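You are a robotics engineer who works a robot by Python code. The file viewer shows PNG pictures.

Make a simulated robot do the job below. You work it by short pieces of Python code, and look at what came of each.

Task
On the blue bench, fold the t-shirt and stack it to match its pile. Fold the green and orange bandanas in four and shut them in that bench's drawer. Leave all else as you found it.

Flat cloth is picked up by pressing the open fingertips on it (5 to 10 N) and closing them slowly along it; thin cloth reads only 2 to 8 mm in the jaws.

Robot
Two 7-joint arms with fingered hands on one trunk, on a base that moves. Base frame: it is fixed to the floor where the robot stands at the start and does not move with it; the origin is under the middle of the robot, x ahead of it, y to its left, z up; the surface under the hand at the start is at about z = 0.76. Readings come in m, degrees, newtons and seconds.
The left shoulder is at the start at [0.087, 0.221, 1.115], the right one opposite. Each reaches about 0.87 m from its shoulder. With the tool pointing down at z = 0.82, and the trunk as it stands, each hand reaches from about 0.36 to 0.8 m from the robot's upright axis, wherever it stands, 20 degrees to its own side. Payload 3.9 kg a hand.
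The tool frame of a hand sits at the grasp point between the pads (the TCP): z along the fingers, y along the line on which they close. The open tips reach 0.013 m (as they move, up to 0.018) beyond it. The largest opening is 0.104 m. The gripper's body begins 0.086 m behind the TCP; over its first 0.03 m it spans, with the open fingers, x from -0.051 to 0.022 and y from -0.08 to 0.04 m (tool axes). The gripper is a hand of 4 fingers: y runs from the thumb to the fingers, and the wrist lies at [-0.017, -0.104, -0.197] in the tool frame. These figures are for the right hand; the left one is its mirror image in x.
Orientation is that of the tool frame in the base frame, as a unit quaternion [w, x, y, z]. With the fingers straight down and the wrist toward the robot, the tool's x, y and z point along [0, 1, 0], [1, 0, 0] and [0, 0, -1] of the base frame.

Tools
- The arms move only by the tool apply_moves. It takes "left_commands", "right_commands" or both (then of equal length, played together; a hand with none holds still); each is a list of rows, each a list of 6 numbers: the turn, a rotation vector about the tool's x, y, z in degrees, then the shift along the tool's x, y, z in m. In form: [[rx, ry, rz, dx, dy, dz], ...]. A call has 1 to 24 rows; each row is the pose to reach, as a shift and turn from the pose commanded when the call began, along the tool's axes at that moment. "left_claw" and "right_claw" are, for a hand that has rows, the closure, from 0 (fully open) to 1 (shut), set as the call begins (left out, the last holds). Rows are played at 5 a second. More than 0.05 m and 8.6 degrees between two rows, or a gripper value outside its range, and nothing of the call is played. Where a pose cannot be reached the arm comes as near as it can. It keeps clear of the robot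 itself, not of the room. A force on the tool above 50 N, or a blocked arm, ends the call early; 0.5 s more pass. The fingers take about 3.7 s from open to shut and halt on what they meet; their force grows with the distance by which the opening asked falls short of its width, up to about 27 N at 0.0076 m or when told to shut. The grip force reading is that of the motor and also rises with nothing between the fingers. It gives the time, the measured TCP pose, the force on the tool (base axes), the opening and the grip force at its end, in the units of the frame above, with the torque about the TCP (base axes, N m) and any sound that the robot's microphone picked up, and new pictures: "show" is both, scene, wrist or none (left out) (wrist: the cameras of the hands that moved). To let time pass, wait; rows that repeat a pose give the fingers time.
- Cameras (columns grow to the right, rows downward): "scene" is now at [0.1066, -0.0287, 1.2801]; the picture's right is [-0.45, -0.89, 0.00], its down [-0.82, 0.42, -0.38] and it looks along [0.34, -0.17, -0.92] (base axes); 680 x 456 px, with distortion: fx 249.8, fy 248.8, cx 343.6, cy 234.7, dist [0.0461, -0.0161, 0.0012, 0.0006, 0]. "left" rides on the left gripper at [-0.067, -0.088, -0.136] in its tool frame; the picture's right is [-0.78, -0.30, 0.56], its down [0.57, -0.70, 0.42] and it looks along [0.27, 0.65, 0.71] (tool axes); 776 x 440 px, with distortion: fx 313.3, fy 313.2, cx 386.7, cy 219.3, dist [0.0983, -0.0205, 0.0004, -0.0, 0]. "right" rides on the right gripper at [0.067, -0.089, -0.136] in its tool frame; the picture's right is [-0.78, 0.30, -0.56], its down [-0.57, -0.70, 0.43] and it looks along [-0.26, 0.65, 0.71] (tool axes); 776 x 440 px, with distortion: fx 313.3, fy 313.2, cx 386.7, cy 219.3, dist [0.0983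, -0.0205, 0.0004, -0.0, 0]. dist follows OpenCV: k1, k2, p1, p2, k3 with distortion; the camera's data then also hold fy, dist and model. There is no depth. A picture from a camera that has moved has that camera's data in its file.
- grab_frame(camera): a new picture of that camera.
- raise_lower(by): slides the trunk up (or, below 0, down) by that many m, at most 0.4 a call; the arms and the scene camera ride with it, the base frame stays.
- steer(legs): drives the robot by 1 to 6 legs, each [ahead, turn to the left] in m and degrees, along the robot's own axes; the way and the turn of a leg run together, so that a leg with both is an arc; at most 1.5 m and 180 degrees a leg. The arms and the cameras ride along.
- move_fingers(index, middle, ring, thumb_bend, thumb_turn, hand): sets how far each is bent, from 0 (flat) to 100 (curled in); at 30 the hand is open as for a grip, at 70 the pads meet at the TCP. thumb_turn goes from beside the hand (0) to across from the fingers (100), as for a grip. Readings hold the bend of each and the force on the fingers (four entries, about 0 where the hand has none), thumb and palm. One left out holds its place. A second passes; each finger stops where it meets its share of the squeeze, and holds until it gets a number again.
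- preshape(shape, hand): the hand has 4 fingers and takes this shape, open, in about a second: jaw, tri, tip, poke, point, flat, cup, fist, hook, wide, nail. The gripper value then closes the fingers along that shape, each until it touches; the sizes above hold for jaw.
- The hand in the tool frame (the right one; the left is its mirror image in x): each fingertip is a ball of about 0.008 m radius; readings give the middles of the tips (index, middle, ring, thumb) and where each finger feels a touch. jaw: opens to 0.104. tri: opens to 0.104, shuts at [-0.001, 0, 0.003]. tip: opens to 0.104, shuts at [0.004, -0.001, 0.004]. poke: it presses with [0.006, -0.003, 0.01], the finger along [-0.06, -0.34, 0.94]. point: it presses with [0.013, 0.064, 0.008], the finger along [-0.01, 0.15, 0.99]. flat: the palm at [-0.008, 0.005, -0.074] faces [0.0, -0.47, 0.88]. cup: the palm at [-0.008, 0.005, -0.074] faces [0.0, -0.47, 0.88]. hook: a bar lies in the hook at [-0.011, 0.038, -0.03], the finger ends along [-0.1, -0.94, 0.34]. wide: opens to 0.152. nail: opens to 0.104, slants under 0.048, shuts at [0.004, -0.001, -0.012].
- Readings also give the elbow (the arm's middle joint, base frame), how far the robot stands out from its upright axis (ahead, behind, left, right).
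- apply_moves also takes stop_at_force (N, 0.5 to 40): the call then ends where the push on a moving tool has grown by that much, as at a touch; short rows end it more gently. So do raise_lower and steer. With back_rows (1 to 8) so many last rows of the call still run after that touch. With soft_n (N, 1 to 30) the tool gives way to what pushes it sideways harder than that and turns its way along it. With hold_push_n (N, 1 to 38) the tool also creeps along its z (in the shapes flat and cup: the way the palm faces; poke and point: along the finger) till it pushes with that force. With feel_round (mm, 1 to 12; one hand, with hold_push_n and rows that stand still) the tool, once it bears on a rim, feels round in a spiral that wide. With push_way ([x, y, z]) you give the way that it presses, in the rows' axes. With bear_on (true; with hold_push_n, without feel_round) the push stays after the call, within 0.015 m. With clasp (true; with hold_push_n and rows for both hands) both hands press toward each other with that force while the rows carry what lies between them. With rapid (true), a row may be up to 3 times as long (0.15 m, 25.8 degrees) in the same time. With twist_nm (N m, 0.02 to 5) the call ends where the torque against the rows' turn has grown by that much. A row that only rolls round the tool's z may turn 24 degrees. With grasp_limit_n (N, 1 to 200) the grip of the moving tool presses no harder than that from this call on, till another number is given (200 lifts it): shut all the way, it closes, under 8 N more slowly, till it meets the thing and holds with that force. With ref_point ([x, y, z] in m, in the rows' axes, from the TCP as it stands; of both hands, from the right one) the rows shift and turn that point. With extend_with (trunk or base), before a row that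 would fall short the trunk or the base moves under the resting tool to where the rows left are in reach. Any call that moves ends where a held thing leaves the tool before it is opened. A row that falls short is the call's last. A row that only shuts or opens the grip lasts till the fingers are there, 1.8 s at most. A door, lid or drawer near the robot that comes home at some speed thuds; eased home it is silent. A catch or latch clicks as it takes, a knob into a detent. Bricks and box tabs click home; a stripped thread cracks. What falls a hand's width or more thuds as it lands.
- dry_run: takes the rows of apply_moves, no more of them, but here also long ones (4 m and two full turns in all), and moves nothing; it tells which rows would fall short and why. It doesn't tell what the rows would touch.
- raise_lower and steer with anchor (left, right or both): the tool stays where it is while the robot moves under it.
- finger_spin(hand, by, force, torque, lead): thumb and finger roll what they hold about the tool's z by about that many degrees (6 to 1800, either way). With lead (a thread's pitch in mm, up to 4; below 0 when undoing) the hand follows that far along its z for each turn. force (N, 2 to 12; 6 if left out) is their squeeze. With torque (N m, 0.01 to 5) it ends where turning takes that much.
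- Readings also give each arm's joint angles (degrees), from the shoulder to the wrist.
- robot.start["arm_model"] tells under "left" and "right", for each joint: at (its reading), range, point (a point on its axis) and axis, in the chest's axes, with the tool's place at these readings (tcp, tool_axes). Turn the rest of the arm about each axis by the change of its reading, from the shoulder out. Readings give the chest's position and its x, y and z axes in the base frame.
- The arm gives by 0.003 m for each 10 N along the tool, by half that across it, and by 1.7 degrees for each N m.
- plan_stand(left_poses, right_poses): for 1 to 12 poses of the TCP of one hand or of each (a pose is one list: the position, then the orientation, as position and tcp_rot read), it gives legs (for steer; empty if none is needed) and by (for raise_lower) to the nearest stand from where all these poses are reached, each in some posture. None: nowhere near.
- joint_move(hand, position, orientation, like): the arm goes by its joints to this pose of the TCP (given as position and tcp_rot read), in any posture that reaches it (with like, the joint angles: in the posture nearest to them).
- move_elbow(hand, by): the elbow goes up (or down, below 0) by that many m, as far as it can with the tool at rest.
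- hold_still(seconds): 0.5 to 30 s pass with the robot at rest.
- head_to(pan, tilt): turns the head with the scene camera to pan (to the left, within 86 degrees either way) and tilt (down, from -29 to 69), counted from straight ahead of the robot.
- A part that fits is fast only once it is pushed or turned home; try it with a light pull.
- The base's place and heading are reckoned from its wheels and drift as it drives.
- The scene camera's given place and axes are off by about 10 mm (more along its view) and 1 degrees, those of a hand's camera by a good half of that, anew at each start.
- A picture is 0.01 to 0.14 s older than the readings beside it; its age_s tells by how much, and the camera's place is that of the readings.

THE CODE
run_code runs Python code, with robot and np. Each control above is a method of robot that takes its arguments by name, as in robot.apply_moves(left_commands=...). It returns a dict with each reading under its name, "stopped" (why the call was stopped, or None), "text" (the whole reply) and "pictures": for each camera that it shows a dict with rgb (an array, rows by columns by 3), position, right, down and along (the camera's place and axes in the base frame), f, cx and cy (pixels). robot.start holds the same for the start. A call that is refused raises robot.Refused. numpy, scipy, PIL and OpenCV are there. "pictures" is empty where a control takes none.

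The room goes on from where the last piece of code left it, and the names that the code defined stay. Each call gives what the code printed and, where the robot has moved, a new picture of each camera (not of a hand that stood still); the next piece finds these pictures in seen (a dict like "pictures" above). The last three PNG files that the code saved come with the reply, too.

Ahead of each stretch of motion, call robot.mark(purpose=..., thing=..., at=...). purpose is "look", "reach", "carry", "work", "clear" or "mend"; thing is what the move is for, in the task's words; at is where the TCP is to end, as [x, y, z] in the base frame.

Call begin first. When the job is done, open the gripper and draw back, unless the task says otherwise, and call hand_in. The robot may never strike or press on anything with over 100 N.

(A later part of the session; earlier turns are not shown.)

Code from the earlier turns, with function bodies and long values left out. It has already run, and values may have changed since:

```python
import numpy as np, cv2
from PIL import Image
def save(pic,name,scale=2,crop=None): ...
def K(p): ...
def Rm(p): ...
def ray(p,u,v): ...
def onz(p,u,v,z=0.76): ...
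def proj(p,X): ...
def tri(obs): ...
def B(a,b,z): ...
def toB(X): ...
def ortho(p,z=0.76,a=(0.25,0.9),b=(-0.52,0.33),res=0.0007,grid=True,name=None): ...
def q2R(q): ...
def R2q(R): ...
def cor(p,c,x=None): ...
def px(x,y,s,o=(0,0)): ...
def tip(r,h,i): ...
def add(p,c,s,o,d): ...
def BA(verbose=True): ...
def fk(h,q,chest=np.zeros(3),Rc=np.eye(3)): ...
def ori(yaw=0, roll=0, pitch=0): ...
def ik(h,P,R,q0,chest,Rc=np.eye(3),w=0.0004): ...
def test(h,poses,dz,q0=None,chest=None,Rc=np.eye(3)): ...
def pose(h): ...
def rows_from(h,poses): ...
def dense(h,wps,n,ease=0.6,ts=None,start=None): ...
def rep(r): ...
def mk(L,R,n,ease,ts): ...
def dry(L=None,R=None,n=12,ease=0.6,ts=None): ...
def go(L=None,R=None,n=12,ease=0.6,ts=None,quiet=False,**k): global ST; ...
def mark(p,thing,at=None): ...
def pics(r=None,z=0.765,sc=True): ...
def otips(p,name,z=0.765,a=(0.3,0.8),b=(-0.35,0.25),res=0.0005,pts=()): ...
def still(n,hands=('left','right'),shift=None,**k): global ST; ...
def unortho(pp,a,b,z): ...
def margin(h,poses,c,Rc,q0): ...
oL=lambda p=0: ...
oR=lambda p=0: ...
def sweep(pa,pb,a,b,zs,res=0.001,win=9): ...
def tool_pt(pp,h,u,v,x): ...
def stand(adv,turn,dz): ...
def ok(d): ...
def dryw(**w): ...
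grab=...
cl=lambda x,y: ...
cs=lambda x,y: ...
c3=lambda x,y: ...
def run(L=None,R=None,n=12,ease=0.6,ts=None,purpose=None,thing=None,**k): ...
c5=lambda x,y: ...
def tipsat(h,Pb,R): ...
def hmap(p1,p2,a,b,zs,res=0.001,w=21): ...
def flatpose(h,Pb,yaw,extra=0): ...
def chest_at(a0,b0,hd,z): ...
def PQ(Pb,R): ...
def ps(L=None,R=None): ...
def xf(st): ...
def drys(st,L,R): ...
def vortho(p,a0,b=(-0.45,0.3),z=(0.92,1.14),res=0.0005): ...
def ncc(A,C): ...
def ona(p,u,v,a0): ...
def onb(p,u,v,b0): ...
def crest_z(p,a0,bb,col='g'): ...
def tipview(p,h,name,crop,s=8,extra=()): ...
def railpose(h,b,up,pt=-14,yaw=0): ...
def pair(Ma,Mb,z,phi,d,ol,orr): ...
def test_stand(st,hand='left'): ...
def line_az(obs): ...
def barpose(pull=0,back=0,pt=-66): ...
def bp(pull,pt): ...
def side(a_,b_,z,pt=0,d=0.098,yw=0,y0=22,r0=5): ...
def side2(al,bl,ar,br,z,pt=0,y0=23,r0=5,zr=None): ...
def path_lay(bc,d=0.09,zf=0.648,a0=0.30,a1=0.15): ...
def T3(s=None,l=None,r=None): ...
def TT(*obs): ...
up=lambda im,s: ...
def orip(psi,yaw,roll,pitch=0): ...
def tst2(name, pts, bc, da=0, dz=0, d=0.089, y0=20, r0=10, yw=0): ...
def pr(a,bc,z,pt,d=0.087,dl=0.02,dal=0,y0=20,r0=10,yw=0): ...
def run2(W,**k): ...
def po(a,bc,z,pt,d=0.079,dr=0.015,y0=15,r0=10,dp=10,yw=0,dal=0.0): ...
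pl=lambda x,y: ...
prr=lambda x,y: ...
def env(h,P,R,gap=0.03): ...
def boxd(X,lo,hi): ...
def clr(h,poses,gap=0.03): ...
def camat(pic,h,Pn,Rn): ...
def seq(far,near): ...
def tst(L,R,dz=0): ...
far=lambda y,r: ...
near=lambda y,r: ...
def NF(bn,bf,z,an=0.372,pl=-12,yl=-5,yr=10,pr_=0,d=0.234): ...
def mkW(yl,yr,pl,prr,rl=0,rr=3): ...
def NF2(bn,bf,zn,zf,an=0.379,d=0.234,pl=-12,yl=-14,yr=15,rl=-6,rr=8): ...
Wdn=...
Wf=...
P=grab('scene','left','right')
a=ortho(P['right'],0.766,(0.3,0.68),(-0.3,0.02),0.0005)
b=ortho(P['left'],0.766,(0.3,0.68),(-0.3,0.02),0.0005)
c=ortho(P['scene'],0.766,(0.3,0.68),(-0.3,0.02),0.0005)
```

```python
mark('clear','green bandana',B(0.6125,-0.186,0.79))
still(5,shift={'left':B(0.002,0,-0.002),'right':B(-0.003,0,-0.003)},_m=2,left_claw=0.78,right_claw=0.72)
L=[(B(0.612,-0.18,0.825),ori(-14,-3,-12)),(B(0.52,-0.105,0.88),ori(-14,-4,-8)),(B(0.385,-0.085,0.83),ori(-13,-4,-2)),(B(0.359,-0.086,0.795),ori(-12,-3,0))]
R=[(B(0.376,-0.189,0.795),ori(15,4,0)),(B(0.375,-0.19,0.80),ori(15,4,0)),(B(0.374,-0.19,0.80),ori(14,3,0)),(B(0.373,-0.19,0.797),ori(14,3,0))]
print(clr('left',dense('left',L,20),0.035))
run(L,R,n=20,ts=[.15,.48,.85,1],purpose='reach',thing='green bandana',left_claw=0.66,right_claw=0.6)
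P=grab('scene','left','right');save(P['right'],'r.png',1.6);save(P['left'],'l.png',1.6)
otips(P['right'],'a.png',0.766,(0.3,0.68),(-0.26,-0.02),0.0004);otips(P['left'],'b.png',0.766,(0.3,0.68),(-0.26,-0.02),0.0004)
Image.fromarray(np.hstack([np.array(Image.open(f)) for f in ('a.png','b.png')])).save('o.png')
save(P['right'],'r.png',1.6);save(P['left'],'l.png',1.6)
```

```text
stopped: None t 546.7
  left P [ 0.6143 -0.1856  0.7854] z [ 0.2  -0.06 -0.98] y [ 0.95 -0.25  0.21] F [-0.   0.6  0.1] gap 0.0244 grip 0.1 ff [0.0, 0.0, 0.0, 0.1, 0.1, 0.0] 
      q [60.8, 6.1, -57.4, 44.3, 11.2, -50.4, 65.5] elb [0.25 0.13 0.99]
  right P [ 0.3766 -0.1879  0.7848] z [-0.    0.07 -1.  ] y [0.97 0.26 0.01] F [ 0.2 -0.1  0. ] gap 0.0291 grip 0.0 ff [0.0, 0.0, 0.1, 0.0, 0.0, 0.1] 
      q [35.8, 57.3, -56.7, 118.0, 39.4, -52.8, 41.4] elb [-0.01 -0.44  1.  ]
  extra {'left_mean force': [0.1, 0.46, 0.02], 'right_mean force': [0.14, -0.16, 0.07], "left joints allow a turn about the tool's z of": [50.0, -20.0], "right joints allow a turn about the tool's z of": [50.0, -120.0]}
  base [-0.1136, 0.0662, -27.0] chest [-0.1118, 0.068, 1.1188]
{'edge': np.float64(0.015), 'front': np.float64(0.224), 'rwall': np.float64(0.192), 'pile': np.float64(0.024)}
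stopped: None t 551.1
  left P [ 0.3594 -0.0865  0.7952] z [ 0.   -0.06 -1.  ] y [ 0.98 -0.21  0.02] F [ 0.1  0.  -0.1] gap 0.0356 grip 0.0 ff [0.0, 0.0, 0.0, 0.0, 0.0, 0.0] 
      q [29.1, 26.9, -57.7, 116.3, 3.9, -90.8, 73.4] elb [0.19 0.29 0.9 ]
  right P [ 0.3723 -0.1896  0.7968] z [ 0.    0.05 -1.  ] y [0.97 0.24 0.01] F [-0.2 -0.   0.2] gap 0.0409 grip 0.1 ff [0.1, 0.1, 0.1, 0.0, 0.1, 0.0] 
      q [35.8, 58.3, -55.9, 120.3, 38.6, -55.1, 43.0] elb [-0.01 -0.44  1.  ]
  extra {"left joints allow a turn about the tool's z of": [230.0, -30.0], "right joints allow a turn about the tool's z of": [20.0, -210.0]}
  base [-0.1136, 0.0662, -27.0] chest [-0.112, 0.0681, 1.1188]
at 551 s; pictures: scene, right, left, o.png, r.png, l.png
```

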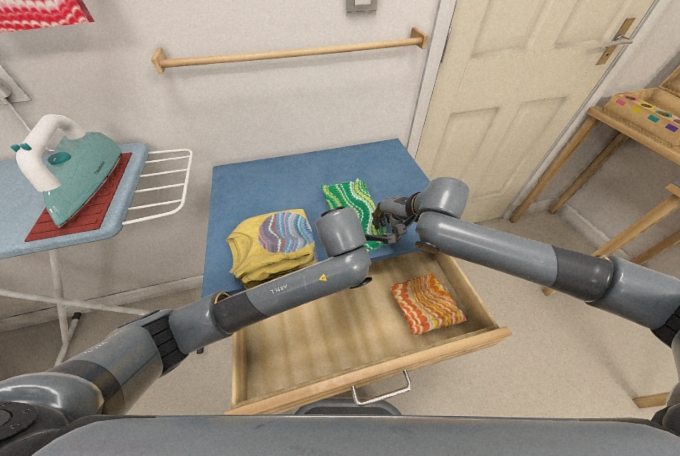

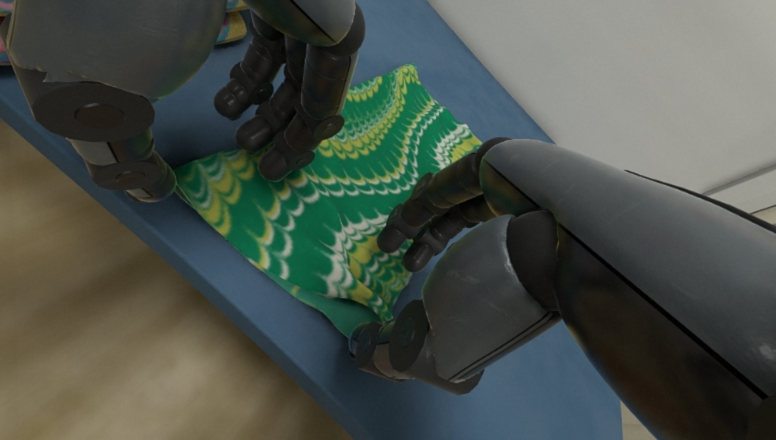

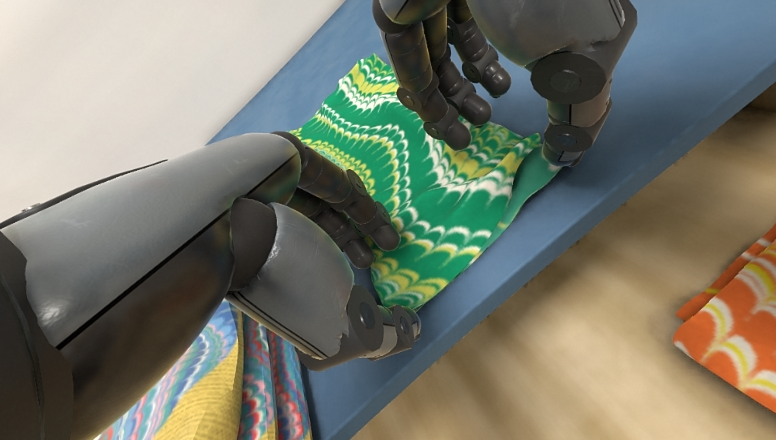

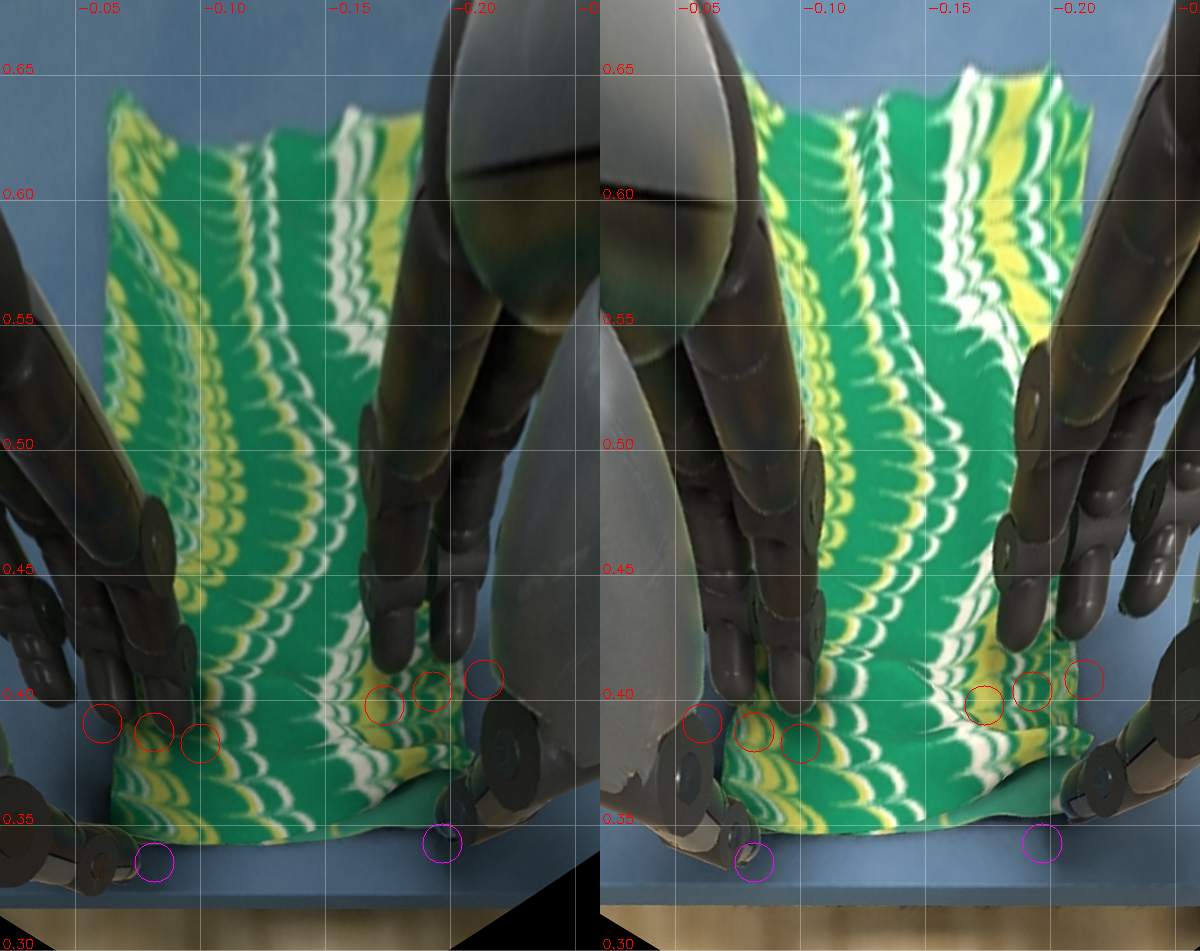

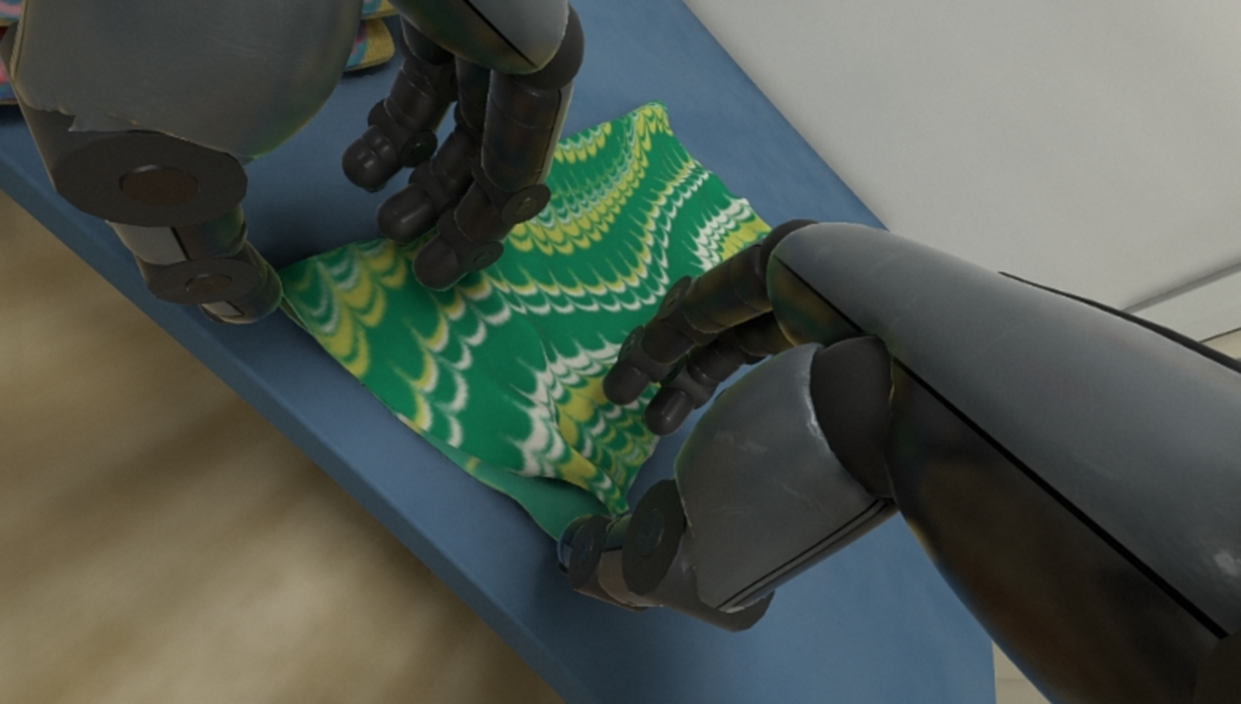

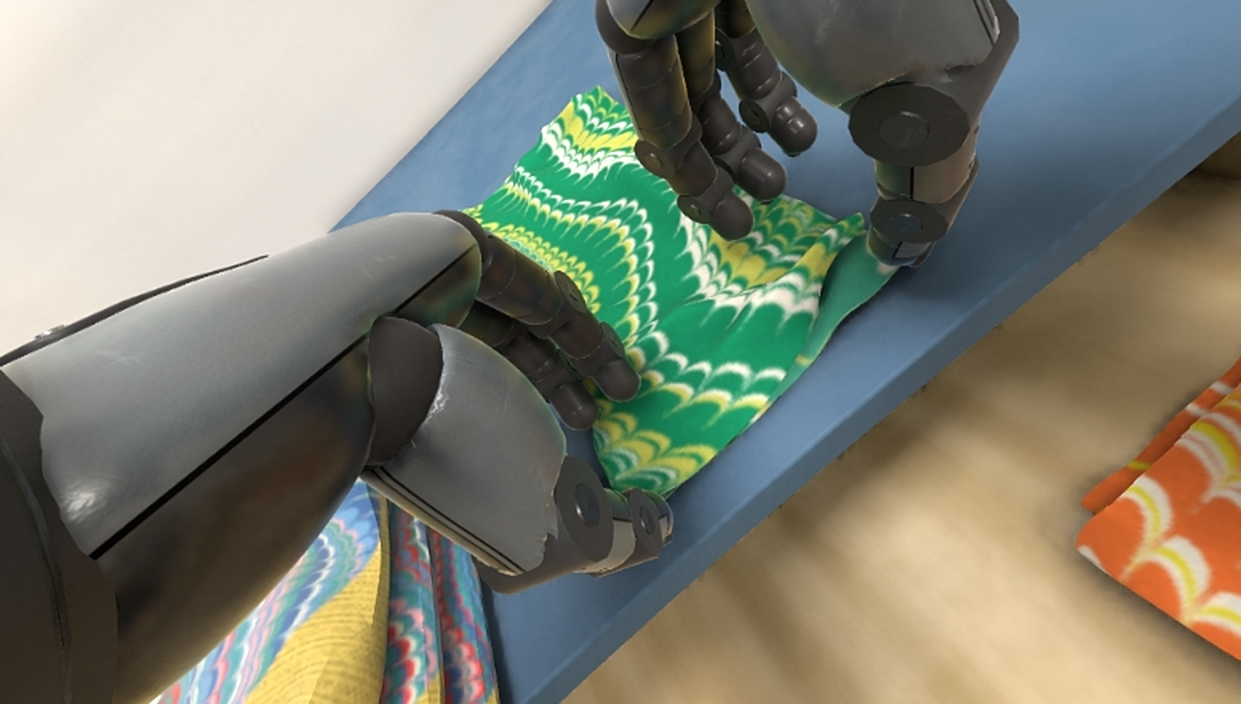

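```python
run([(B(0.359,-0.0865,0.779),ori(-12,-2,0))],[(B(0.371,-0.191,0.779),ori(13,2,0))],n=4,purpose='reach',thing='green bandana')
mark('work','green bandana',B(0.359,-0.0865,0.774))
still(3,shift={'left':B(0,0,-0.003),'right':B(0,0,-0.003)},_m=2,hold_push_n=6)
still(8,hold_push_n=6,left_claw=1.0,right_claw=1.0)
Pc=grab('left','right')
run([(B(0.366,-0.087,0.815),ori(-13,-4,-4))],[(B(0.377,-0.19,0.815),ori(13,4,-4))],n=6,purpose='work',thing='green bandana')
P=grab('scene','left','right')
save(Pc['left'],'l0.png',3,(300,40,660,380));save(P['right'],'r.png',2.4,(80,40,540,420));save(P['left'],'l.png',2.6,(280,20,700,400))
```

```text
stopped: None t 552.2
  left P [ 0.3591 -0.0859  0.7791] z [-0.   -0.04 -1.  ] y [ 0.98 -0.21  0.01] F [-0.   0.2 -0.3] gap 0.0356 grip 0.1 ff [0.0, 0.0, 0.0, 0.0, 0.1, 0.1] 
      q [29.3, 27.2, -59.4, 114.5, 3.6, -89.6, 74.3] elb [0.19 0.29 0.89]
  right P [ 0.3714 -0.1909  0.7793] z [-0.    0.03 -1.  ] y [0.97 0.22 0.  ] F [0.2 0.1 0.1] gap 0.0409 grip 0.1 ff [0.0, 0.0, 0.0, 0.1, 0.1, 0.1] 
      q [34.7, 56.8, -57.2, 118.7, 35.2, -55.2, 44.1] elb [-0.01 -0.44  0.99]
  extra {"left joints allow a turn about the tool's z of": [230.0, -10.0], "right joints allow a turn about the tool's z of": [10.0, -210.0]}
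  base [-0.1136, 0.0662, -27.0] chest [-0.1118, 0.0682, 1.1193]
stopped: None t 553.1
  left P [ 0.359  -0.0862  0.7745] z [ 0.   -0.03 -1.  ] y [ 0.98 -0.21  0.01] F [0.9 0.9 7. ] gap 0.0364 grip 0.1 ff [0.0, 0.1, 0.0, 0.0, 0.3, 0.0] 
      q [29.2, 26.9, -59.9, 113.5, 3.0, -89.2, 74.3] elb [0.18 0.29 0.89]
  right P [ 0.3717 -0.1911  0.7742] z [ 0.01  0.03 -1.  ] y [0.97 0.22 0.01] F [ 1.2 -0.9  6.5] gap 0.0414 grip 0.1 ff [0.1, 0.1, 0.1, 0.1, 2.9, 0.0] 
      q [34.0, 56.3, -57.5, 117.9, 33.7, -54.3, 44.2] elb [-0.02 -0.43  0.99]
  extra {'right_touch': [None, None, None, [0.0042, -0.0336, 0.0127]], "left joints allow a turn about the tool's z of": [230.0, -10.0], "right joints allow a turn about the tool's z of": [10.0, -210.0]}
  base [-0.1136, 0.0662, -27.0] chest [-0.1128, 0.0684, 1.1197]
stopped: None t 557.2
  left P [ 0.3588 -0.0872  0.7753] z [-0.   -0.03 -1.  ] y [ 0.98 -0.21  0.01] F [ 0.6 -0.9  5.8] gap 0.0 grip 26.9 ff [0.0, 0.0, 0.1, 0.1, 0.0, 0.0] 
      q [29.3, 26.7, -59.7, 113.5, 3.4, -89.4, 74.1] elb [0.19 0.29 0.9 ]
  right P [ 0.3716 -0.1904  0.7752] z [ 0.    0.03 -1.  ] y [0.97 0.22 0.01] F [ 0.5 -0.1  5.2] gap 0.0 grip 27.1 ff [0.0, 0.0, 0.0, 0.0, 0.1, 0.0] 
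      q [34.1, 56.3, -57.3, 118.1, 34.1, -54.5, 44.2] elb [-0.02 -0.44  0.99]
  extra {'left_mean force': [0.47, -1.02, 5.8], 'right_mean force': [0.41, -0.02, 6.1], "left joints allow a turn about the tool's z of": [230.0, -10.0], "right joints allow a turn about the tool's z of": [10.0, -210.0]}
  base [-0.1136, 0.0662, -27.0] chest [-0.1127, 0.0682, 1.1194]
stopped: None t 559.2
  left P [ 0.3664 -0.0859  0.8106] z [ 0.07 -0.07 -1.  ] y [ 0.97 -0.22  0.08] F [ 0.1  0.2 -0.2] gap 0.0 grip 27.3 ff [0.0, 0.0, 0.0, 0.0, 0.0, 0.0] 
      q [29.6, 28.4, -58.0, 118.0, 1.4, -89.8, 73.2] elb [0.19 0.3  0.9 ]
  right P [ 0.377  -0.1906  0.8117] z [ 0.07  0.07 -1.  ] y [0.97 0.23 0.08] F [ 0.1 -0.1  0.2] gap 0.0 grip 26.9 ff [0.0, 0.1, 0.0, 0.0, 0.0, 0.1] 
      q [33.8, 59.1, -53.8, 121.9, 35.3, -53.2, 44.6] elb [-0.02 -0.44  1.  ]
  extra {"left joints allow a turn about the tool's z of": [250.0, -40.0], "right joints allow a turn about the tool's z of": [20.0, -210.0]}
  base [-0.1136, 0.0662, -27.0] chest [-0.112, 0.068, 1.1191]
at 559 s; pictures: scene, right, left, l0.png, r.png, l.png
```

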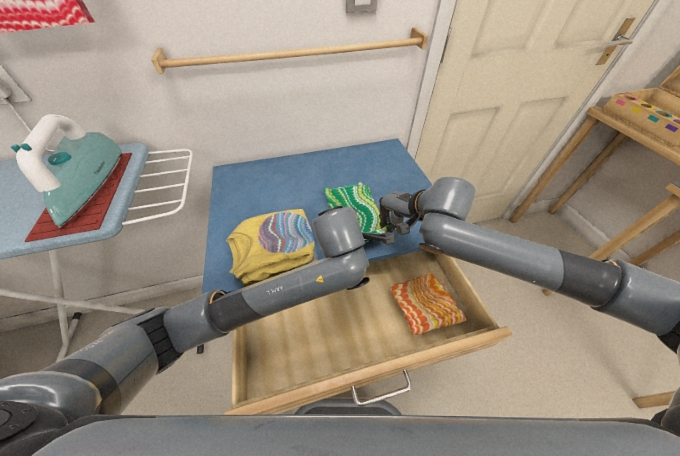

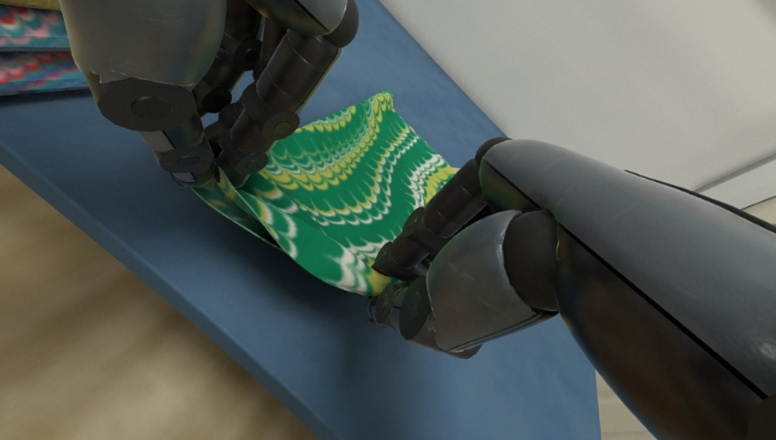

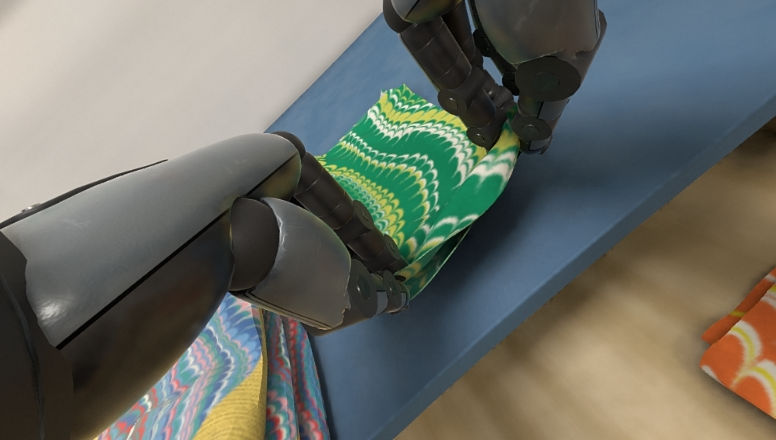

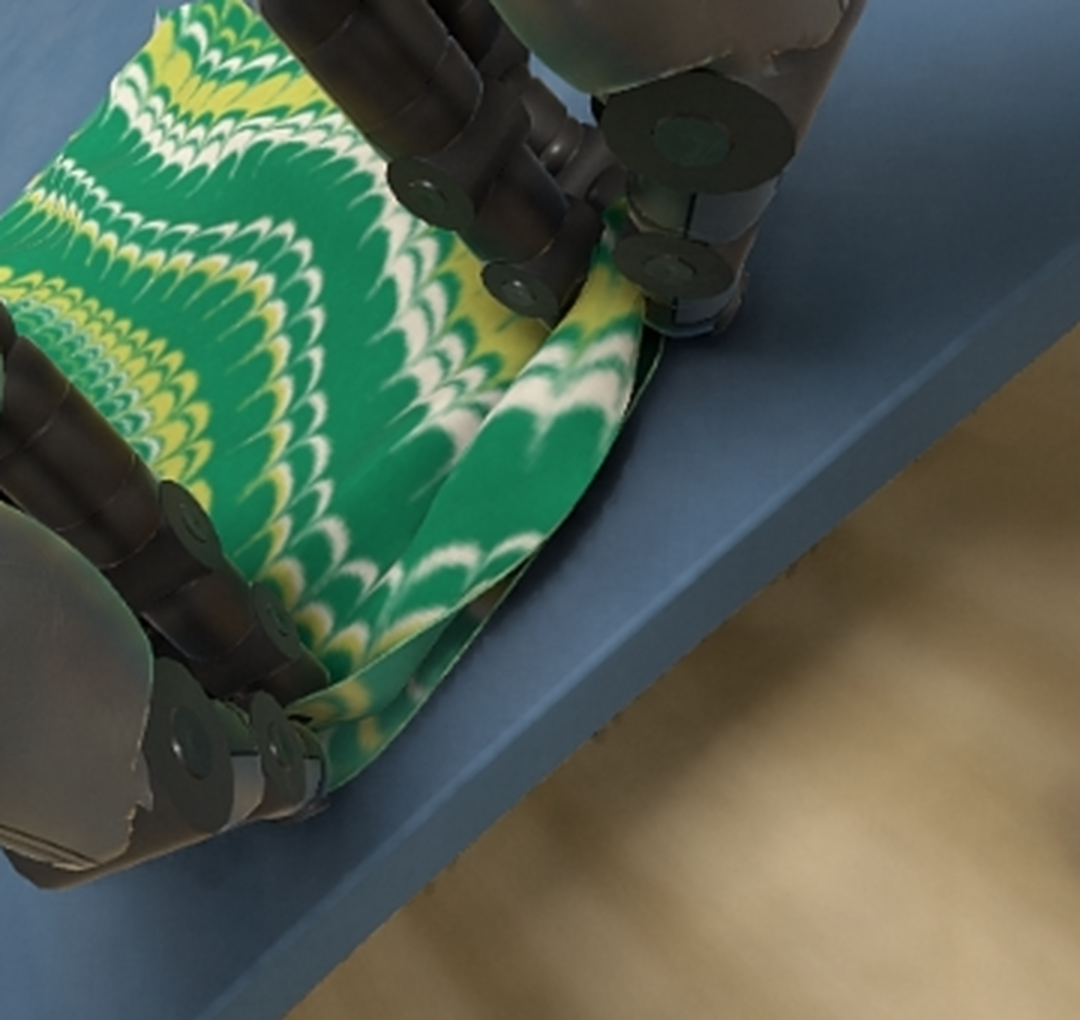

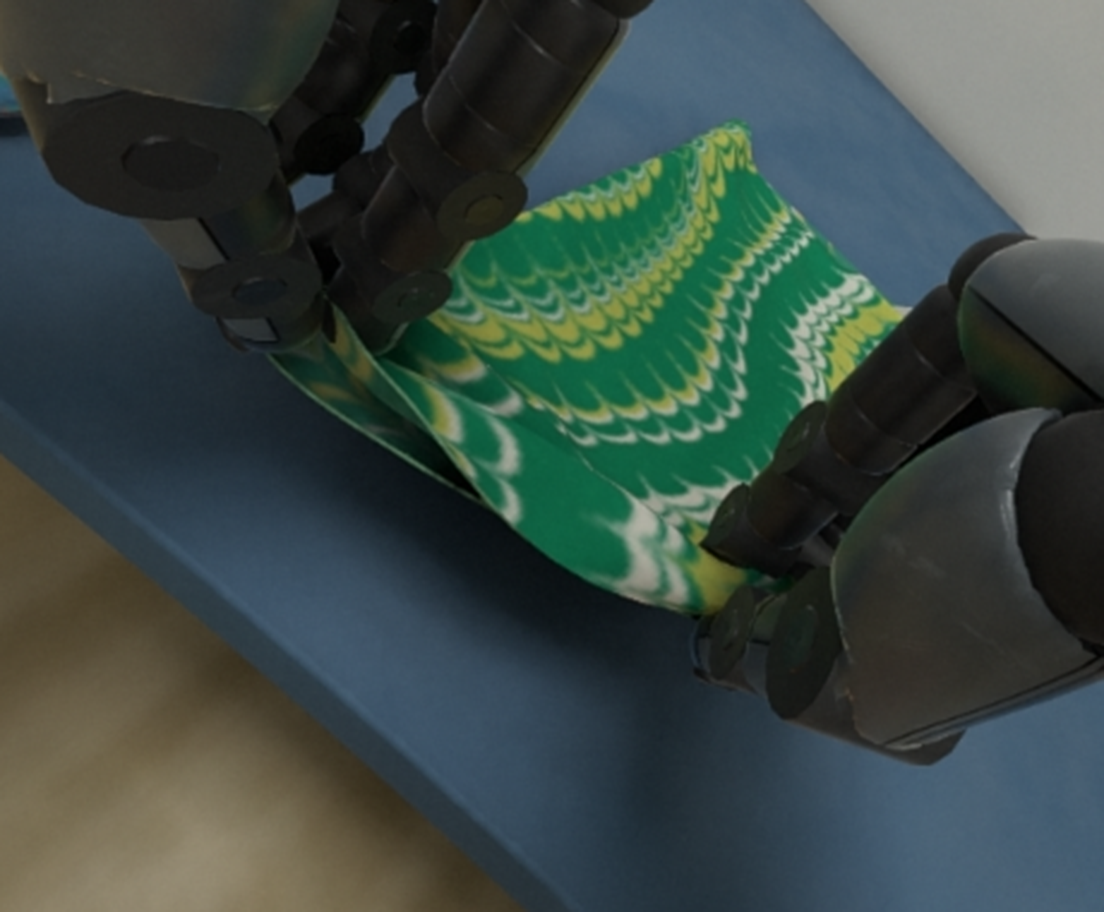

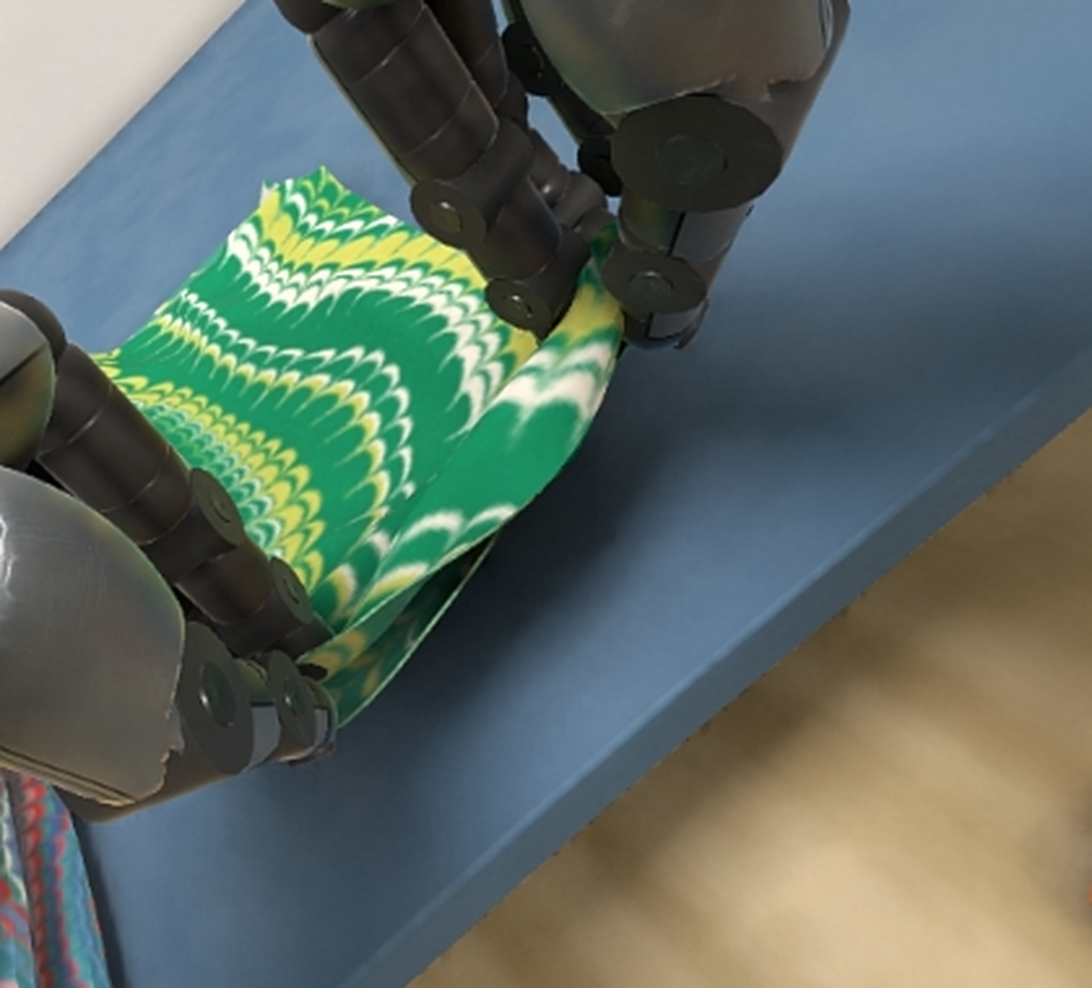

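```python
def F2(a,z,pt,dal=0.0,bl=-0.086,br=-0.19,y0=14,r0=5,zl=0): return (B(a+dal,bl,z+zl),ori(-y0,-r0,pt)),(B(a,br,z),ori(y0,r0,pt))
Wa=[F2(0.405,0.852,-6,dal=-0.007,zl=0.003),F2(0.468,0.876,-8,dal=0,zl=0.006)]
run2(Wa,n=9,purpose='work',thing='green bandana')
P=grab('scene','left','right');save(P['scene'],'s.png',7,(300,150,450,270));save(P['right'],'r.png',1.6);save(P['left'],'l.png',1.6)
```

```text
stopped: None t 561.4
  left P [ 0.4681 -0.086   0.8824] z [ 0.13 -0.09 -0.99] y [ 0.96 -0.24  0.15] F [-0.1  0.6  0.1] gap 0.0 grip 26.7 ff [0.1, 0.1, 0.0, 0.0, 0.0, 0.1] 
      q [40.0, 29.3, -47.8, 109.5, 11.3, -85.2, 64.2] elb [0.23 0.28 0.94]
  right P [ 0.4685 -0.1897  0.8759] z [ 0.14  0.09 -0.99] y [0.96 0.24 0.16] F [ 0.3 -0.3  0. ] gap 0.0 grip 26.6 ff [0.0, 0.0, 0.1, 0.0, 0.0, 0.0] 
      q [46.7, 51.7, -51.8, 108.6, 44.8, -53.4, 37.5] elb [ 0.04 -0.42  1.02]
  extra {"left joints allow a turn about the tool's z of": [230.0, -40.0], "right joints allow a turn about the tool's z of": [20.0, -190.0]}
  base [-0.1136, 0.0662, -27.0] chest [-0.1118, 0.0681, 1.1188]
at 561 s; pictures: scene, right, left, s.png, r.png, l.png
```

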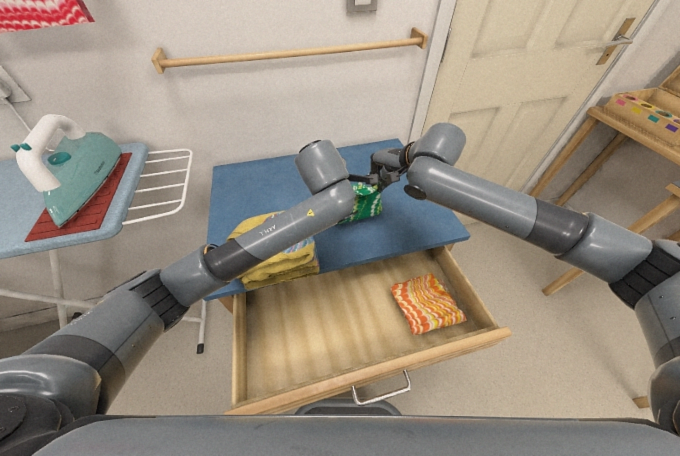

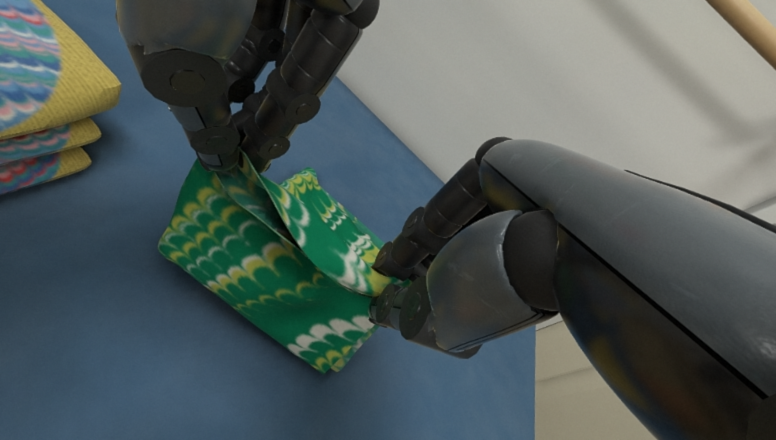

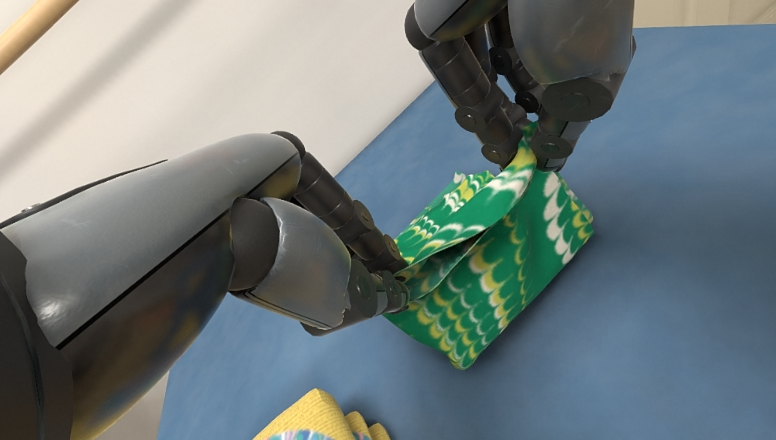

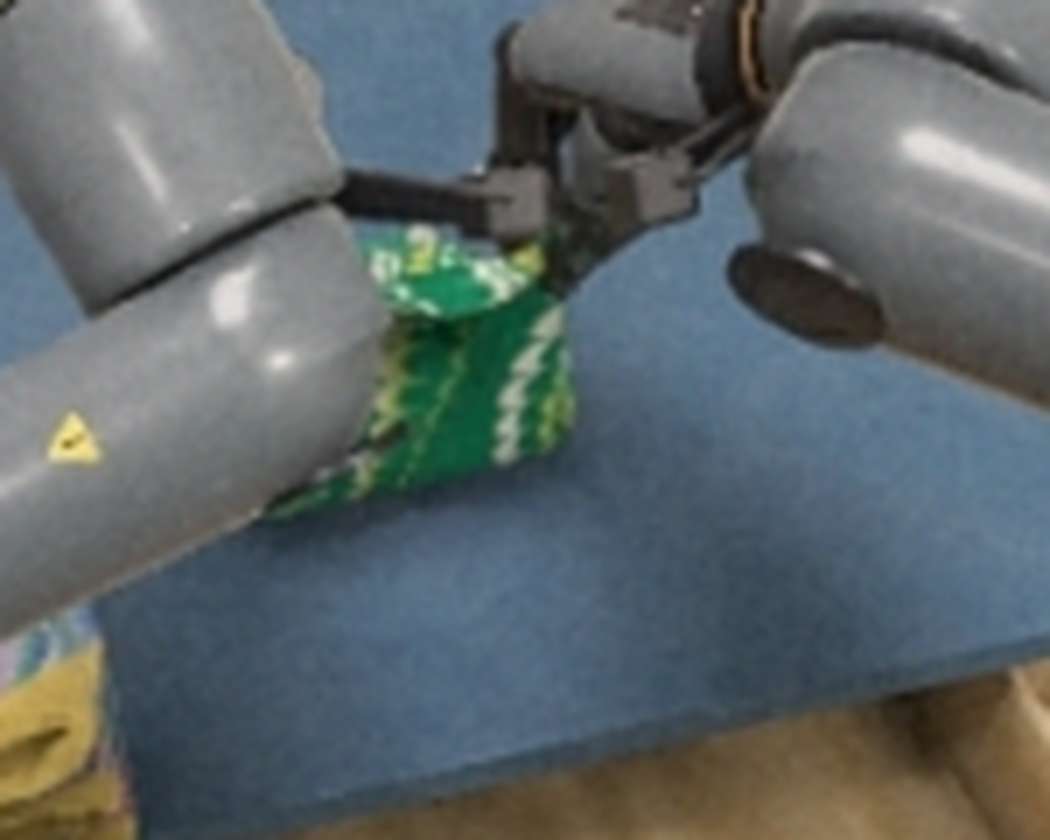

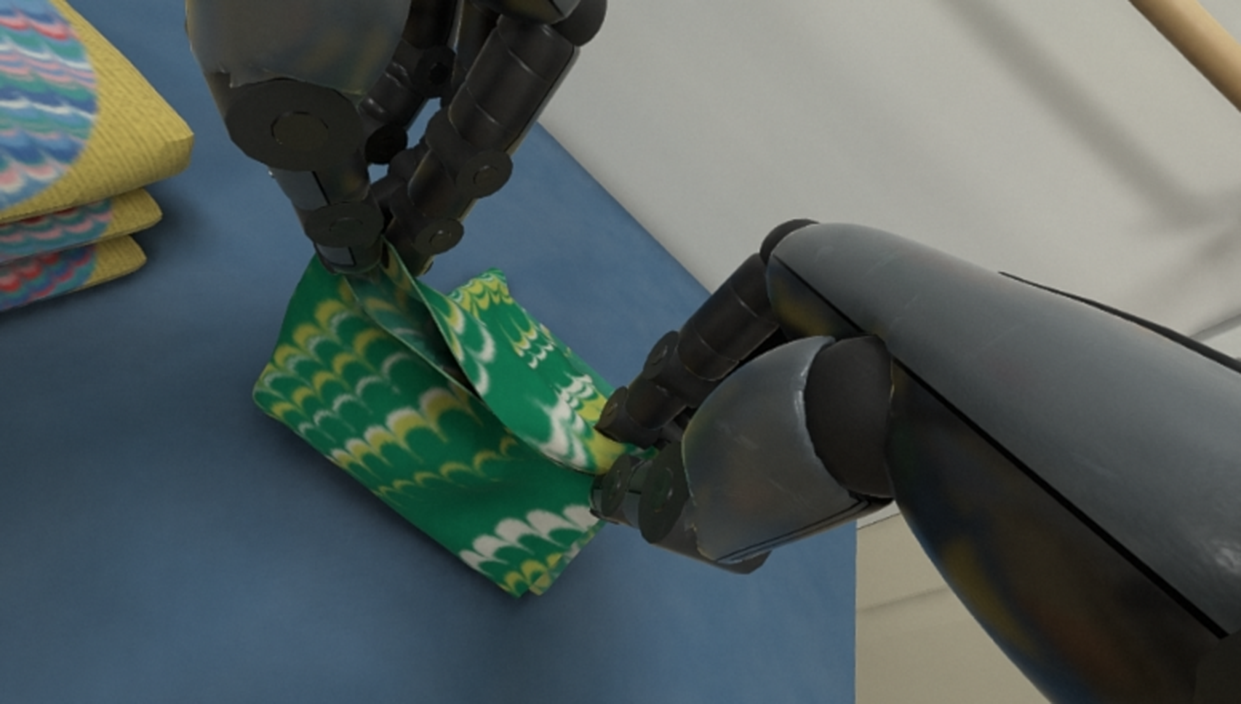

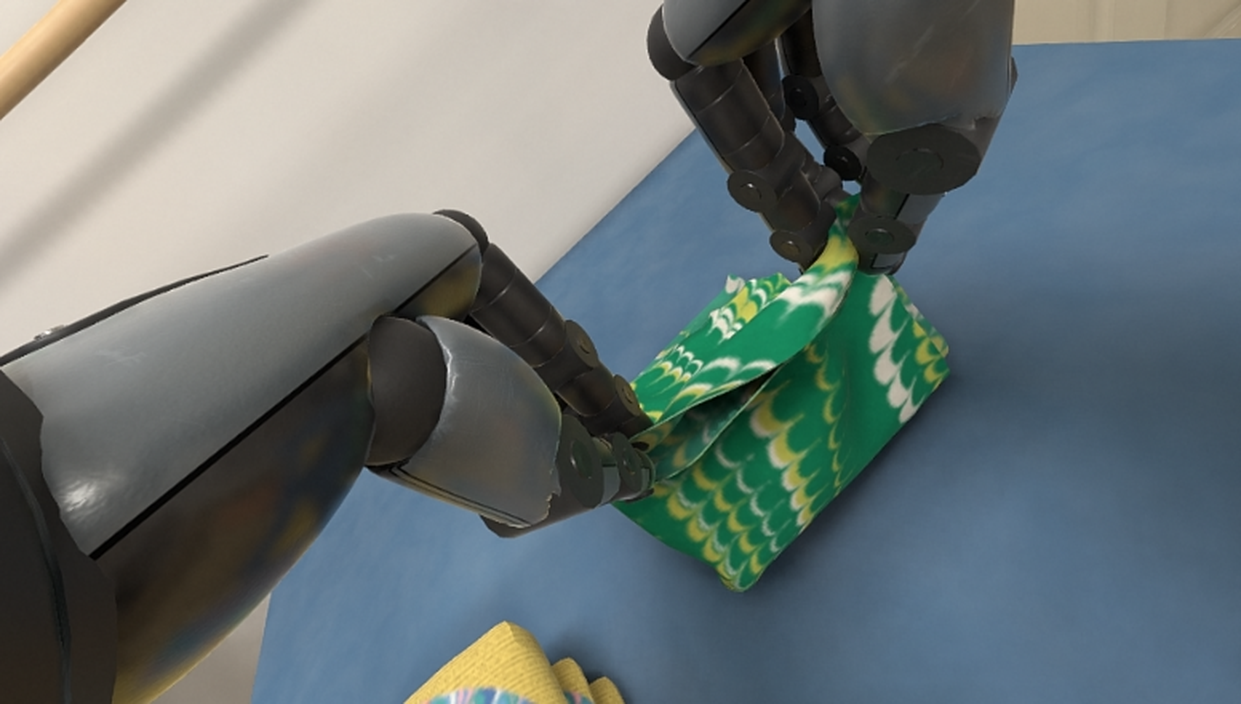

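```python
l=lambda x,y:(P['left'],x/1.6,y/1.6);r=lambda x,y:(P['right'],x/1.6,y/1.6)
print('spine L',TT(l(740,590),r(255,405)),'spine R',TT(l(948,368),r(520,597)))
for n,p in dict(farfold=r(497,270),farmid=r(560,345),lowopen=l(733,278),topopen=l(780,275),lmid=l(680,330)).items(): print(n,[toB(onz(*p,z)).round(3) for z in (0.766,0.775)])
```

```text
spine L (array([ 0.443, -0.077,  0.79 ]), array([0.0028, 0.0028])) spine R (array([ 0.449, -0.202,  0.802]), array([0.0018, 0.0018]))
farfold [array([ 0.619, -0.069,  0.766]), array([ 0.608, -0.072,  0.775])]
farmid [array([ 0.607, -0.137,  0.766]), array([ 0.597, -0.138,  0.775])]
lowopen [array([ 0.623, -0.201,  0.766]), array([ 0.613, -0.198,  0.775])]
topopen [array([ 0.593, -0.22 ,  0.766]), array([ 0.583, -0.216,  0.775])]
lmid [array([ 0.621, -0.147,  0.766]), array([ 0.611, -0.146,  0.775])]
at 561 s; pictures: none, as the robot has not moved
```

```python
Wb=[F2(0.53,0.853,-8,dal=0.005,zl=0.003),F2(0.572,0.815,-8,dal=0.008,bl=-0.087,br=-0.189),F2(0.585,0.789,-8,dal=0.009,bl=-0.087,br=-0.188)]
run2(Wb,n=11,purpose='work',thing='green bandana')
P=grab('scene','left','right');save(P['right'],'r.png',2.4,(80,40,540,440));save(P['left'],'l.png',2.6,(300,40,720,440))
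a=ortho(P['right'],0.772,(0.42,0.68),(-0.26,-0.02),0.0004);b=ortho(P['left'],0.772,(0.42,0.68),(-0.26,-0.02),0.0004)
Image.fromarray(np.hstack([a,b])).save('o.png')
```

```text
stopped: None t 564.2
  left P [ 0.5938 -0.088   0.7889] z [ 0.14 -0.09 -0.99] y [ 0.96 -0.24  0.16] F [-0.   0.5  0.3] gap 0.0 grip 26.9 ff [0.0, 0.0, 0.0, 0.1, 0.1, 0.0] 
      q [46.3, 23.6, -49.8, 74.7, 13.4, -59.0, 59.4] elb [0.25 0.24 0.95]
  right P [ 0.5845 -0.1888  0.7895] z [ 0.14  0.09 -0.99] y [0.96 0.24 0.16] F [0.2 0.  0.3] gap 0.0 grip 26.9 ff [0.0, 0.1, 0.0, 0.0, 0.1, 0.1] 
      q [56.9, 30.4, -59.4, 68.2, 50.9, -38.8, 22.8] elb [ 0.12 -0.34  1.  ]
  extra {"left joints allow a turn about the tool's z of": [90.0, -30.0], "right joints allow a turn about the tool's z of": [20.0, -40.0]}
  base [-0.1136, 0.0662, -27.0] chest [-0.1119, 0.0681, 1.1185]
at 564 s; pictures: scene, right, left, r.png, l.png, o.png
```

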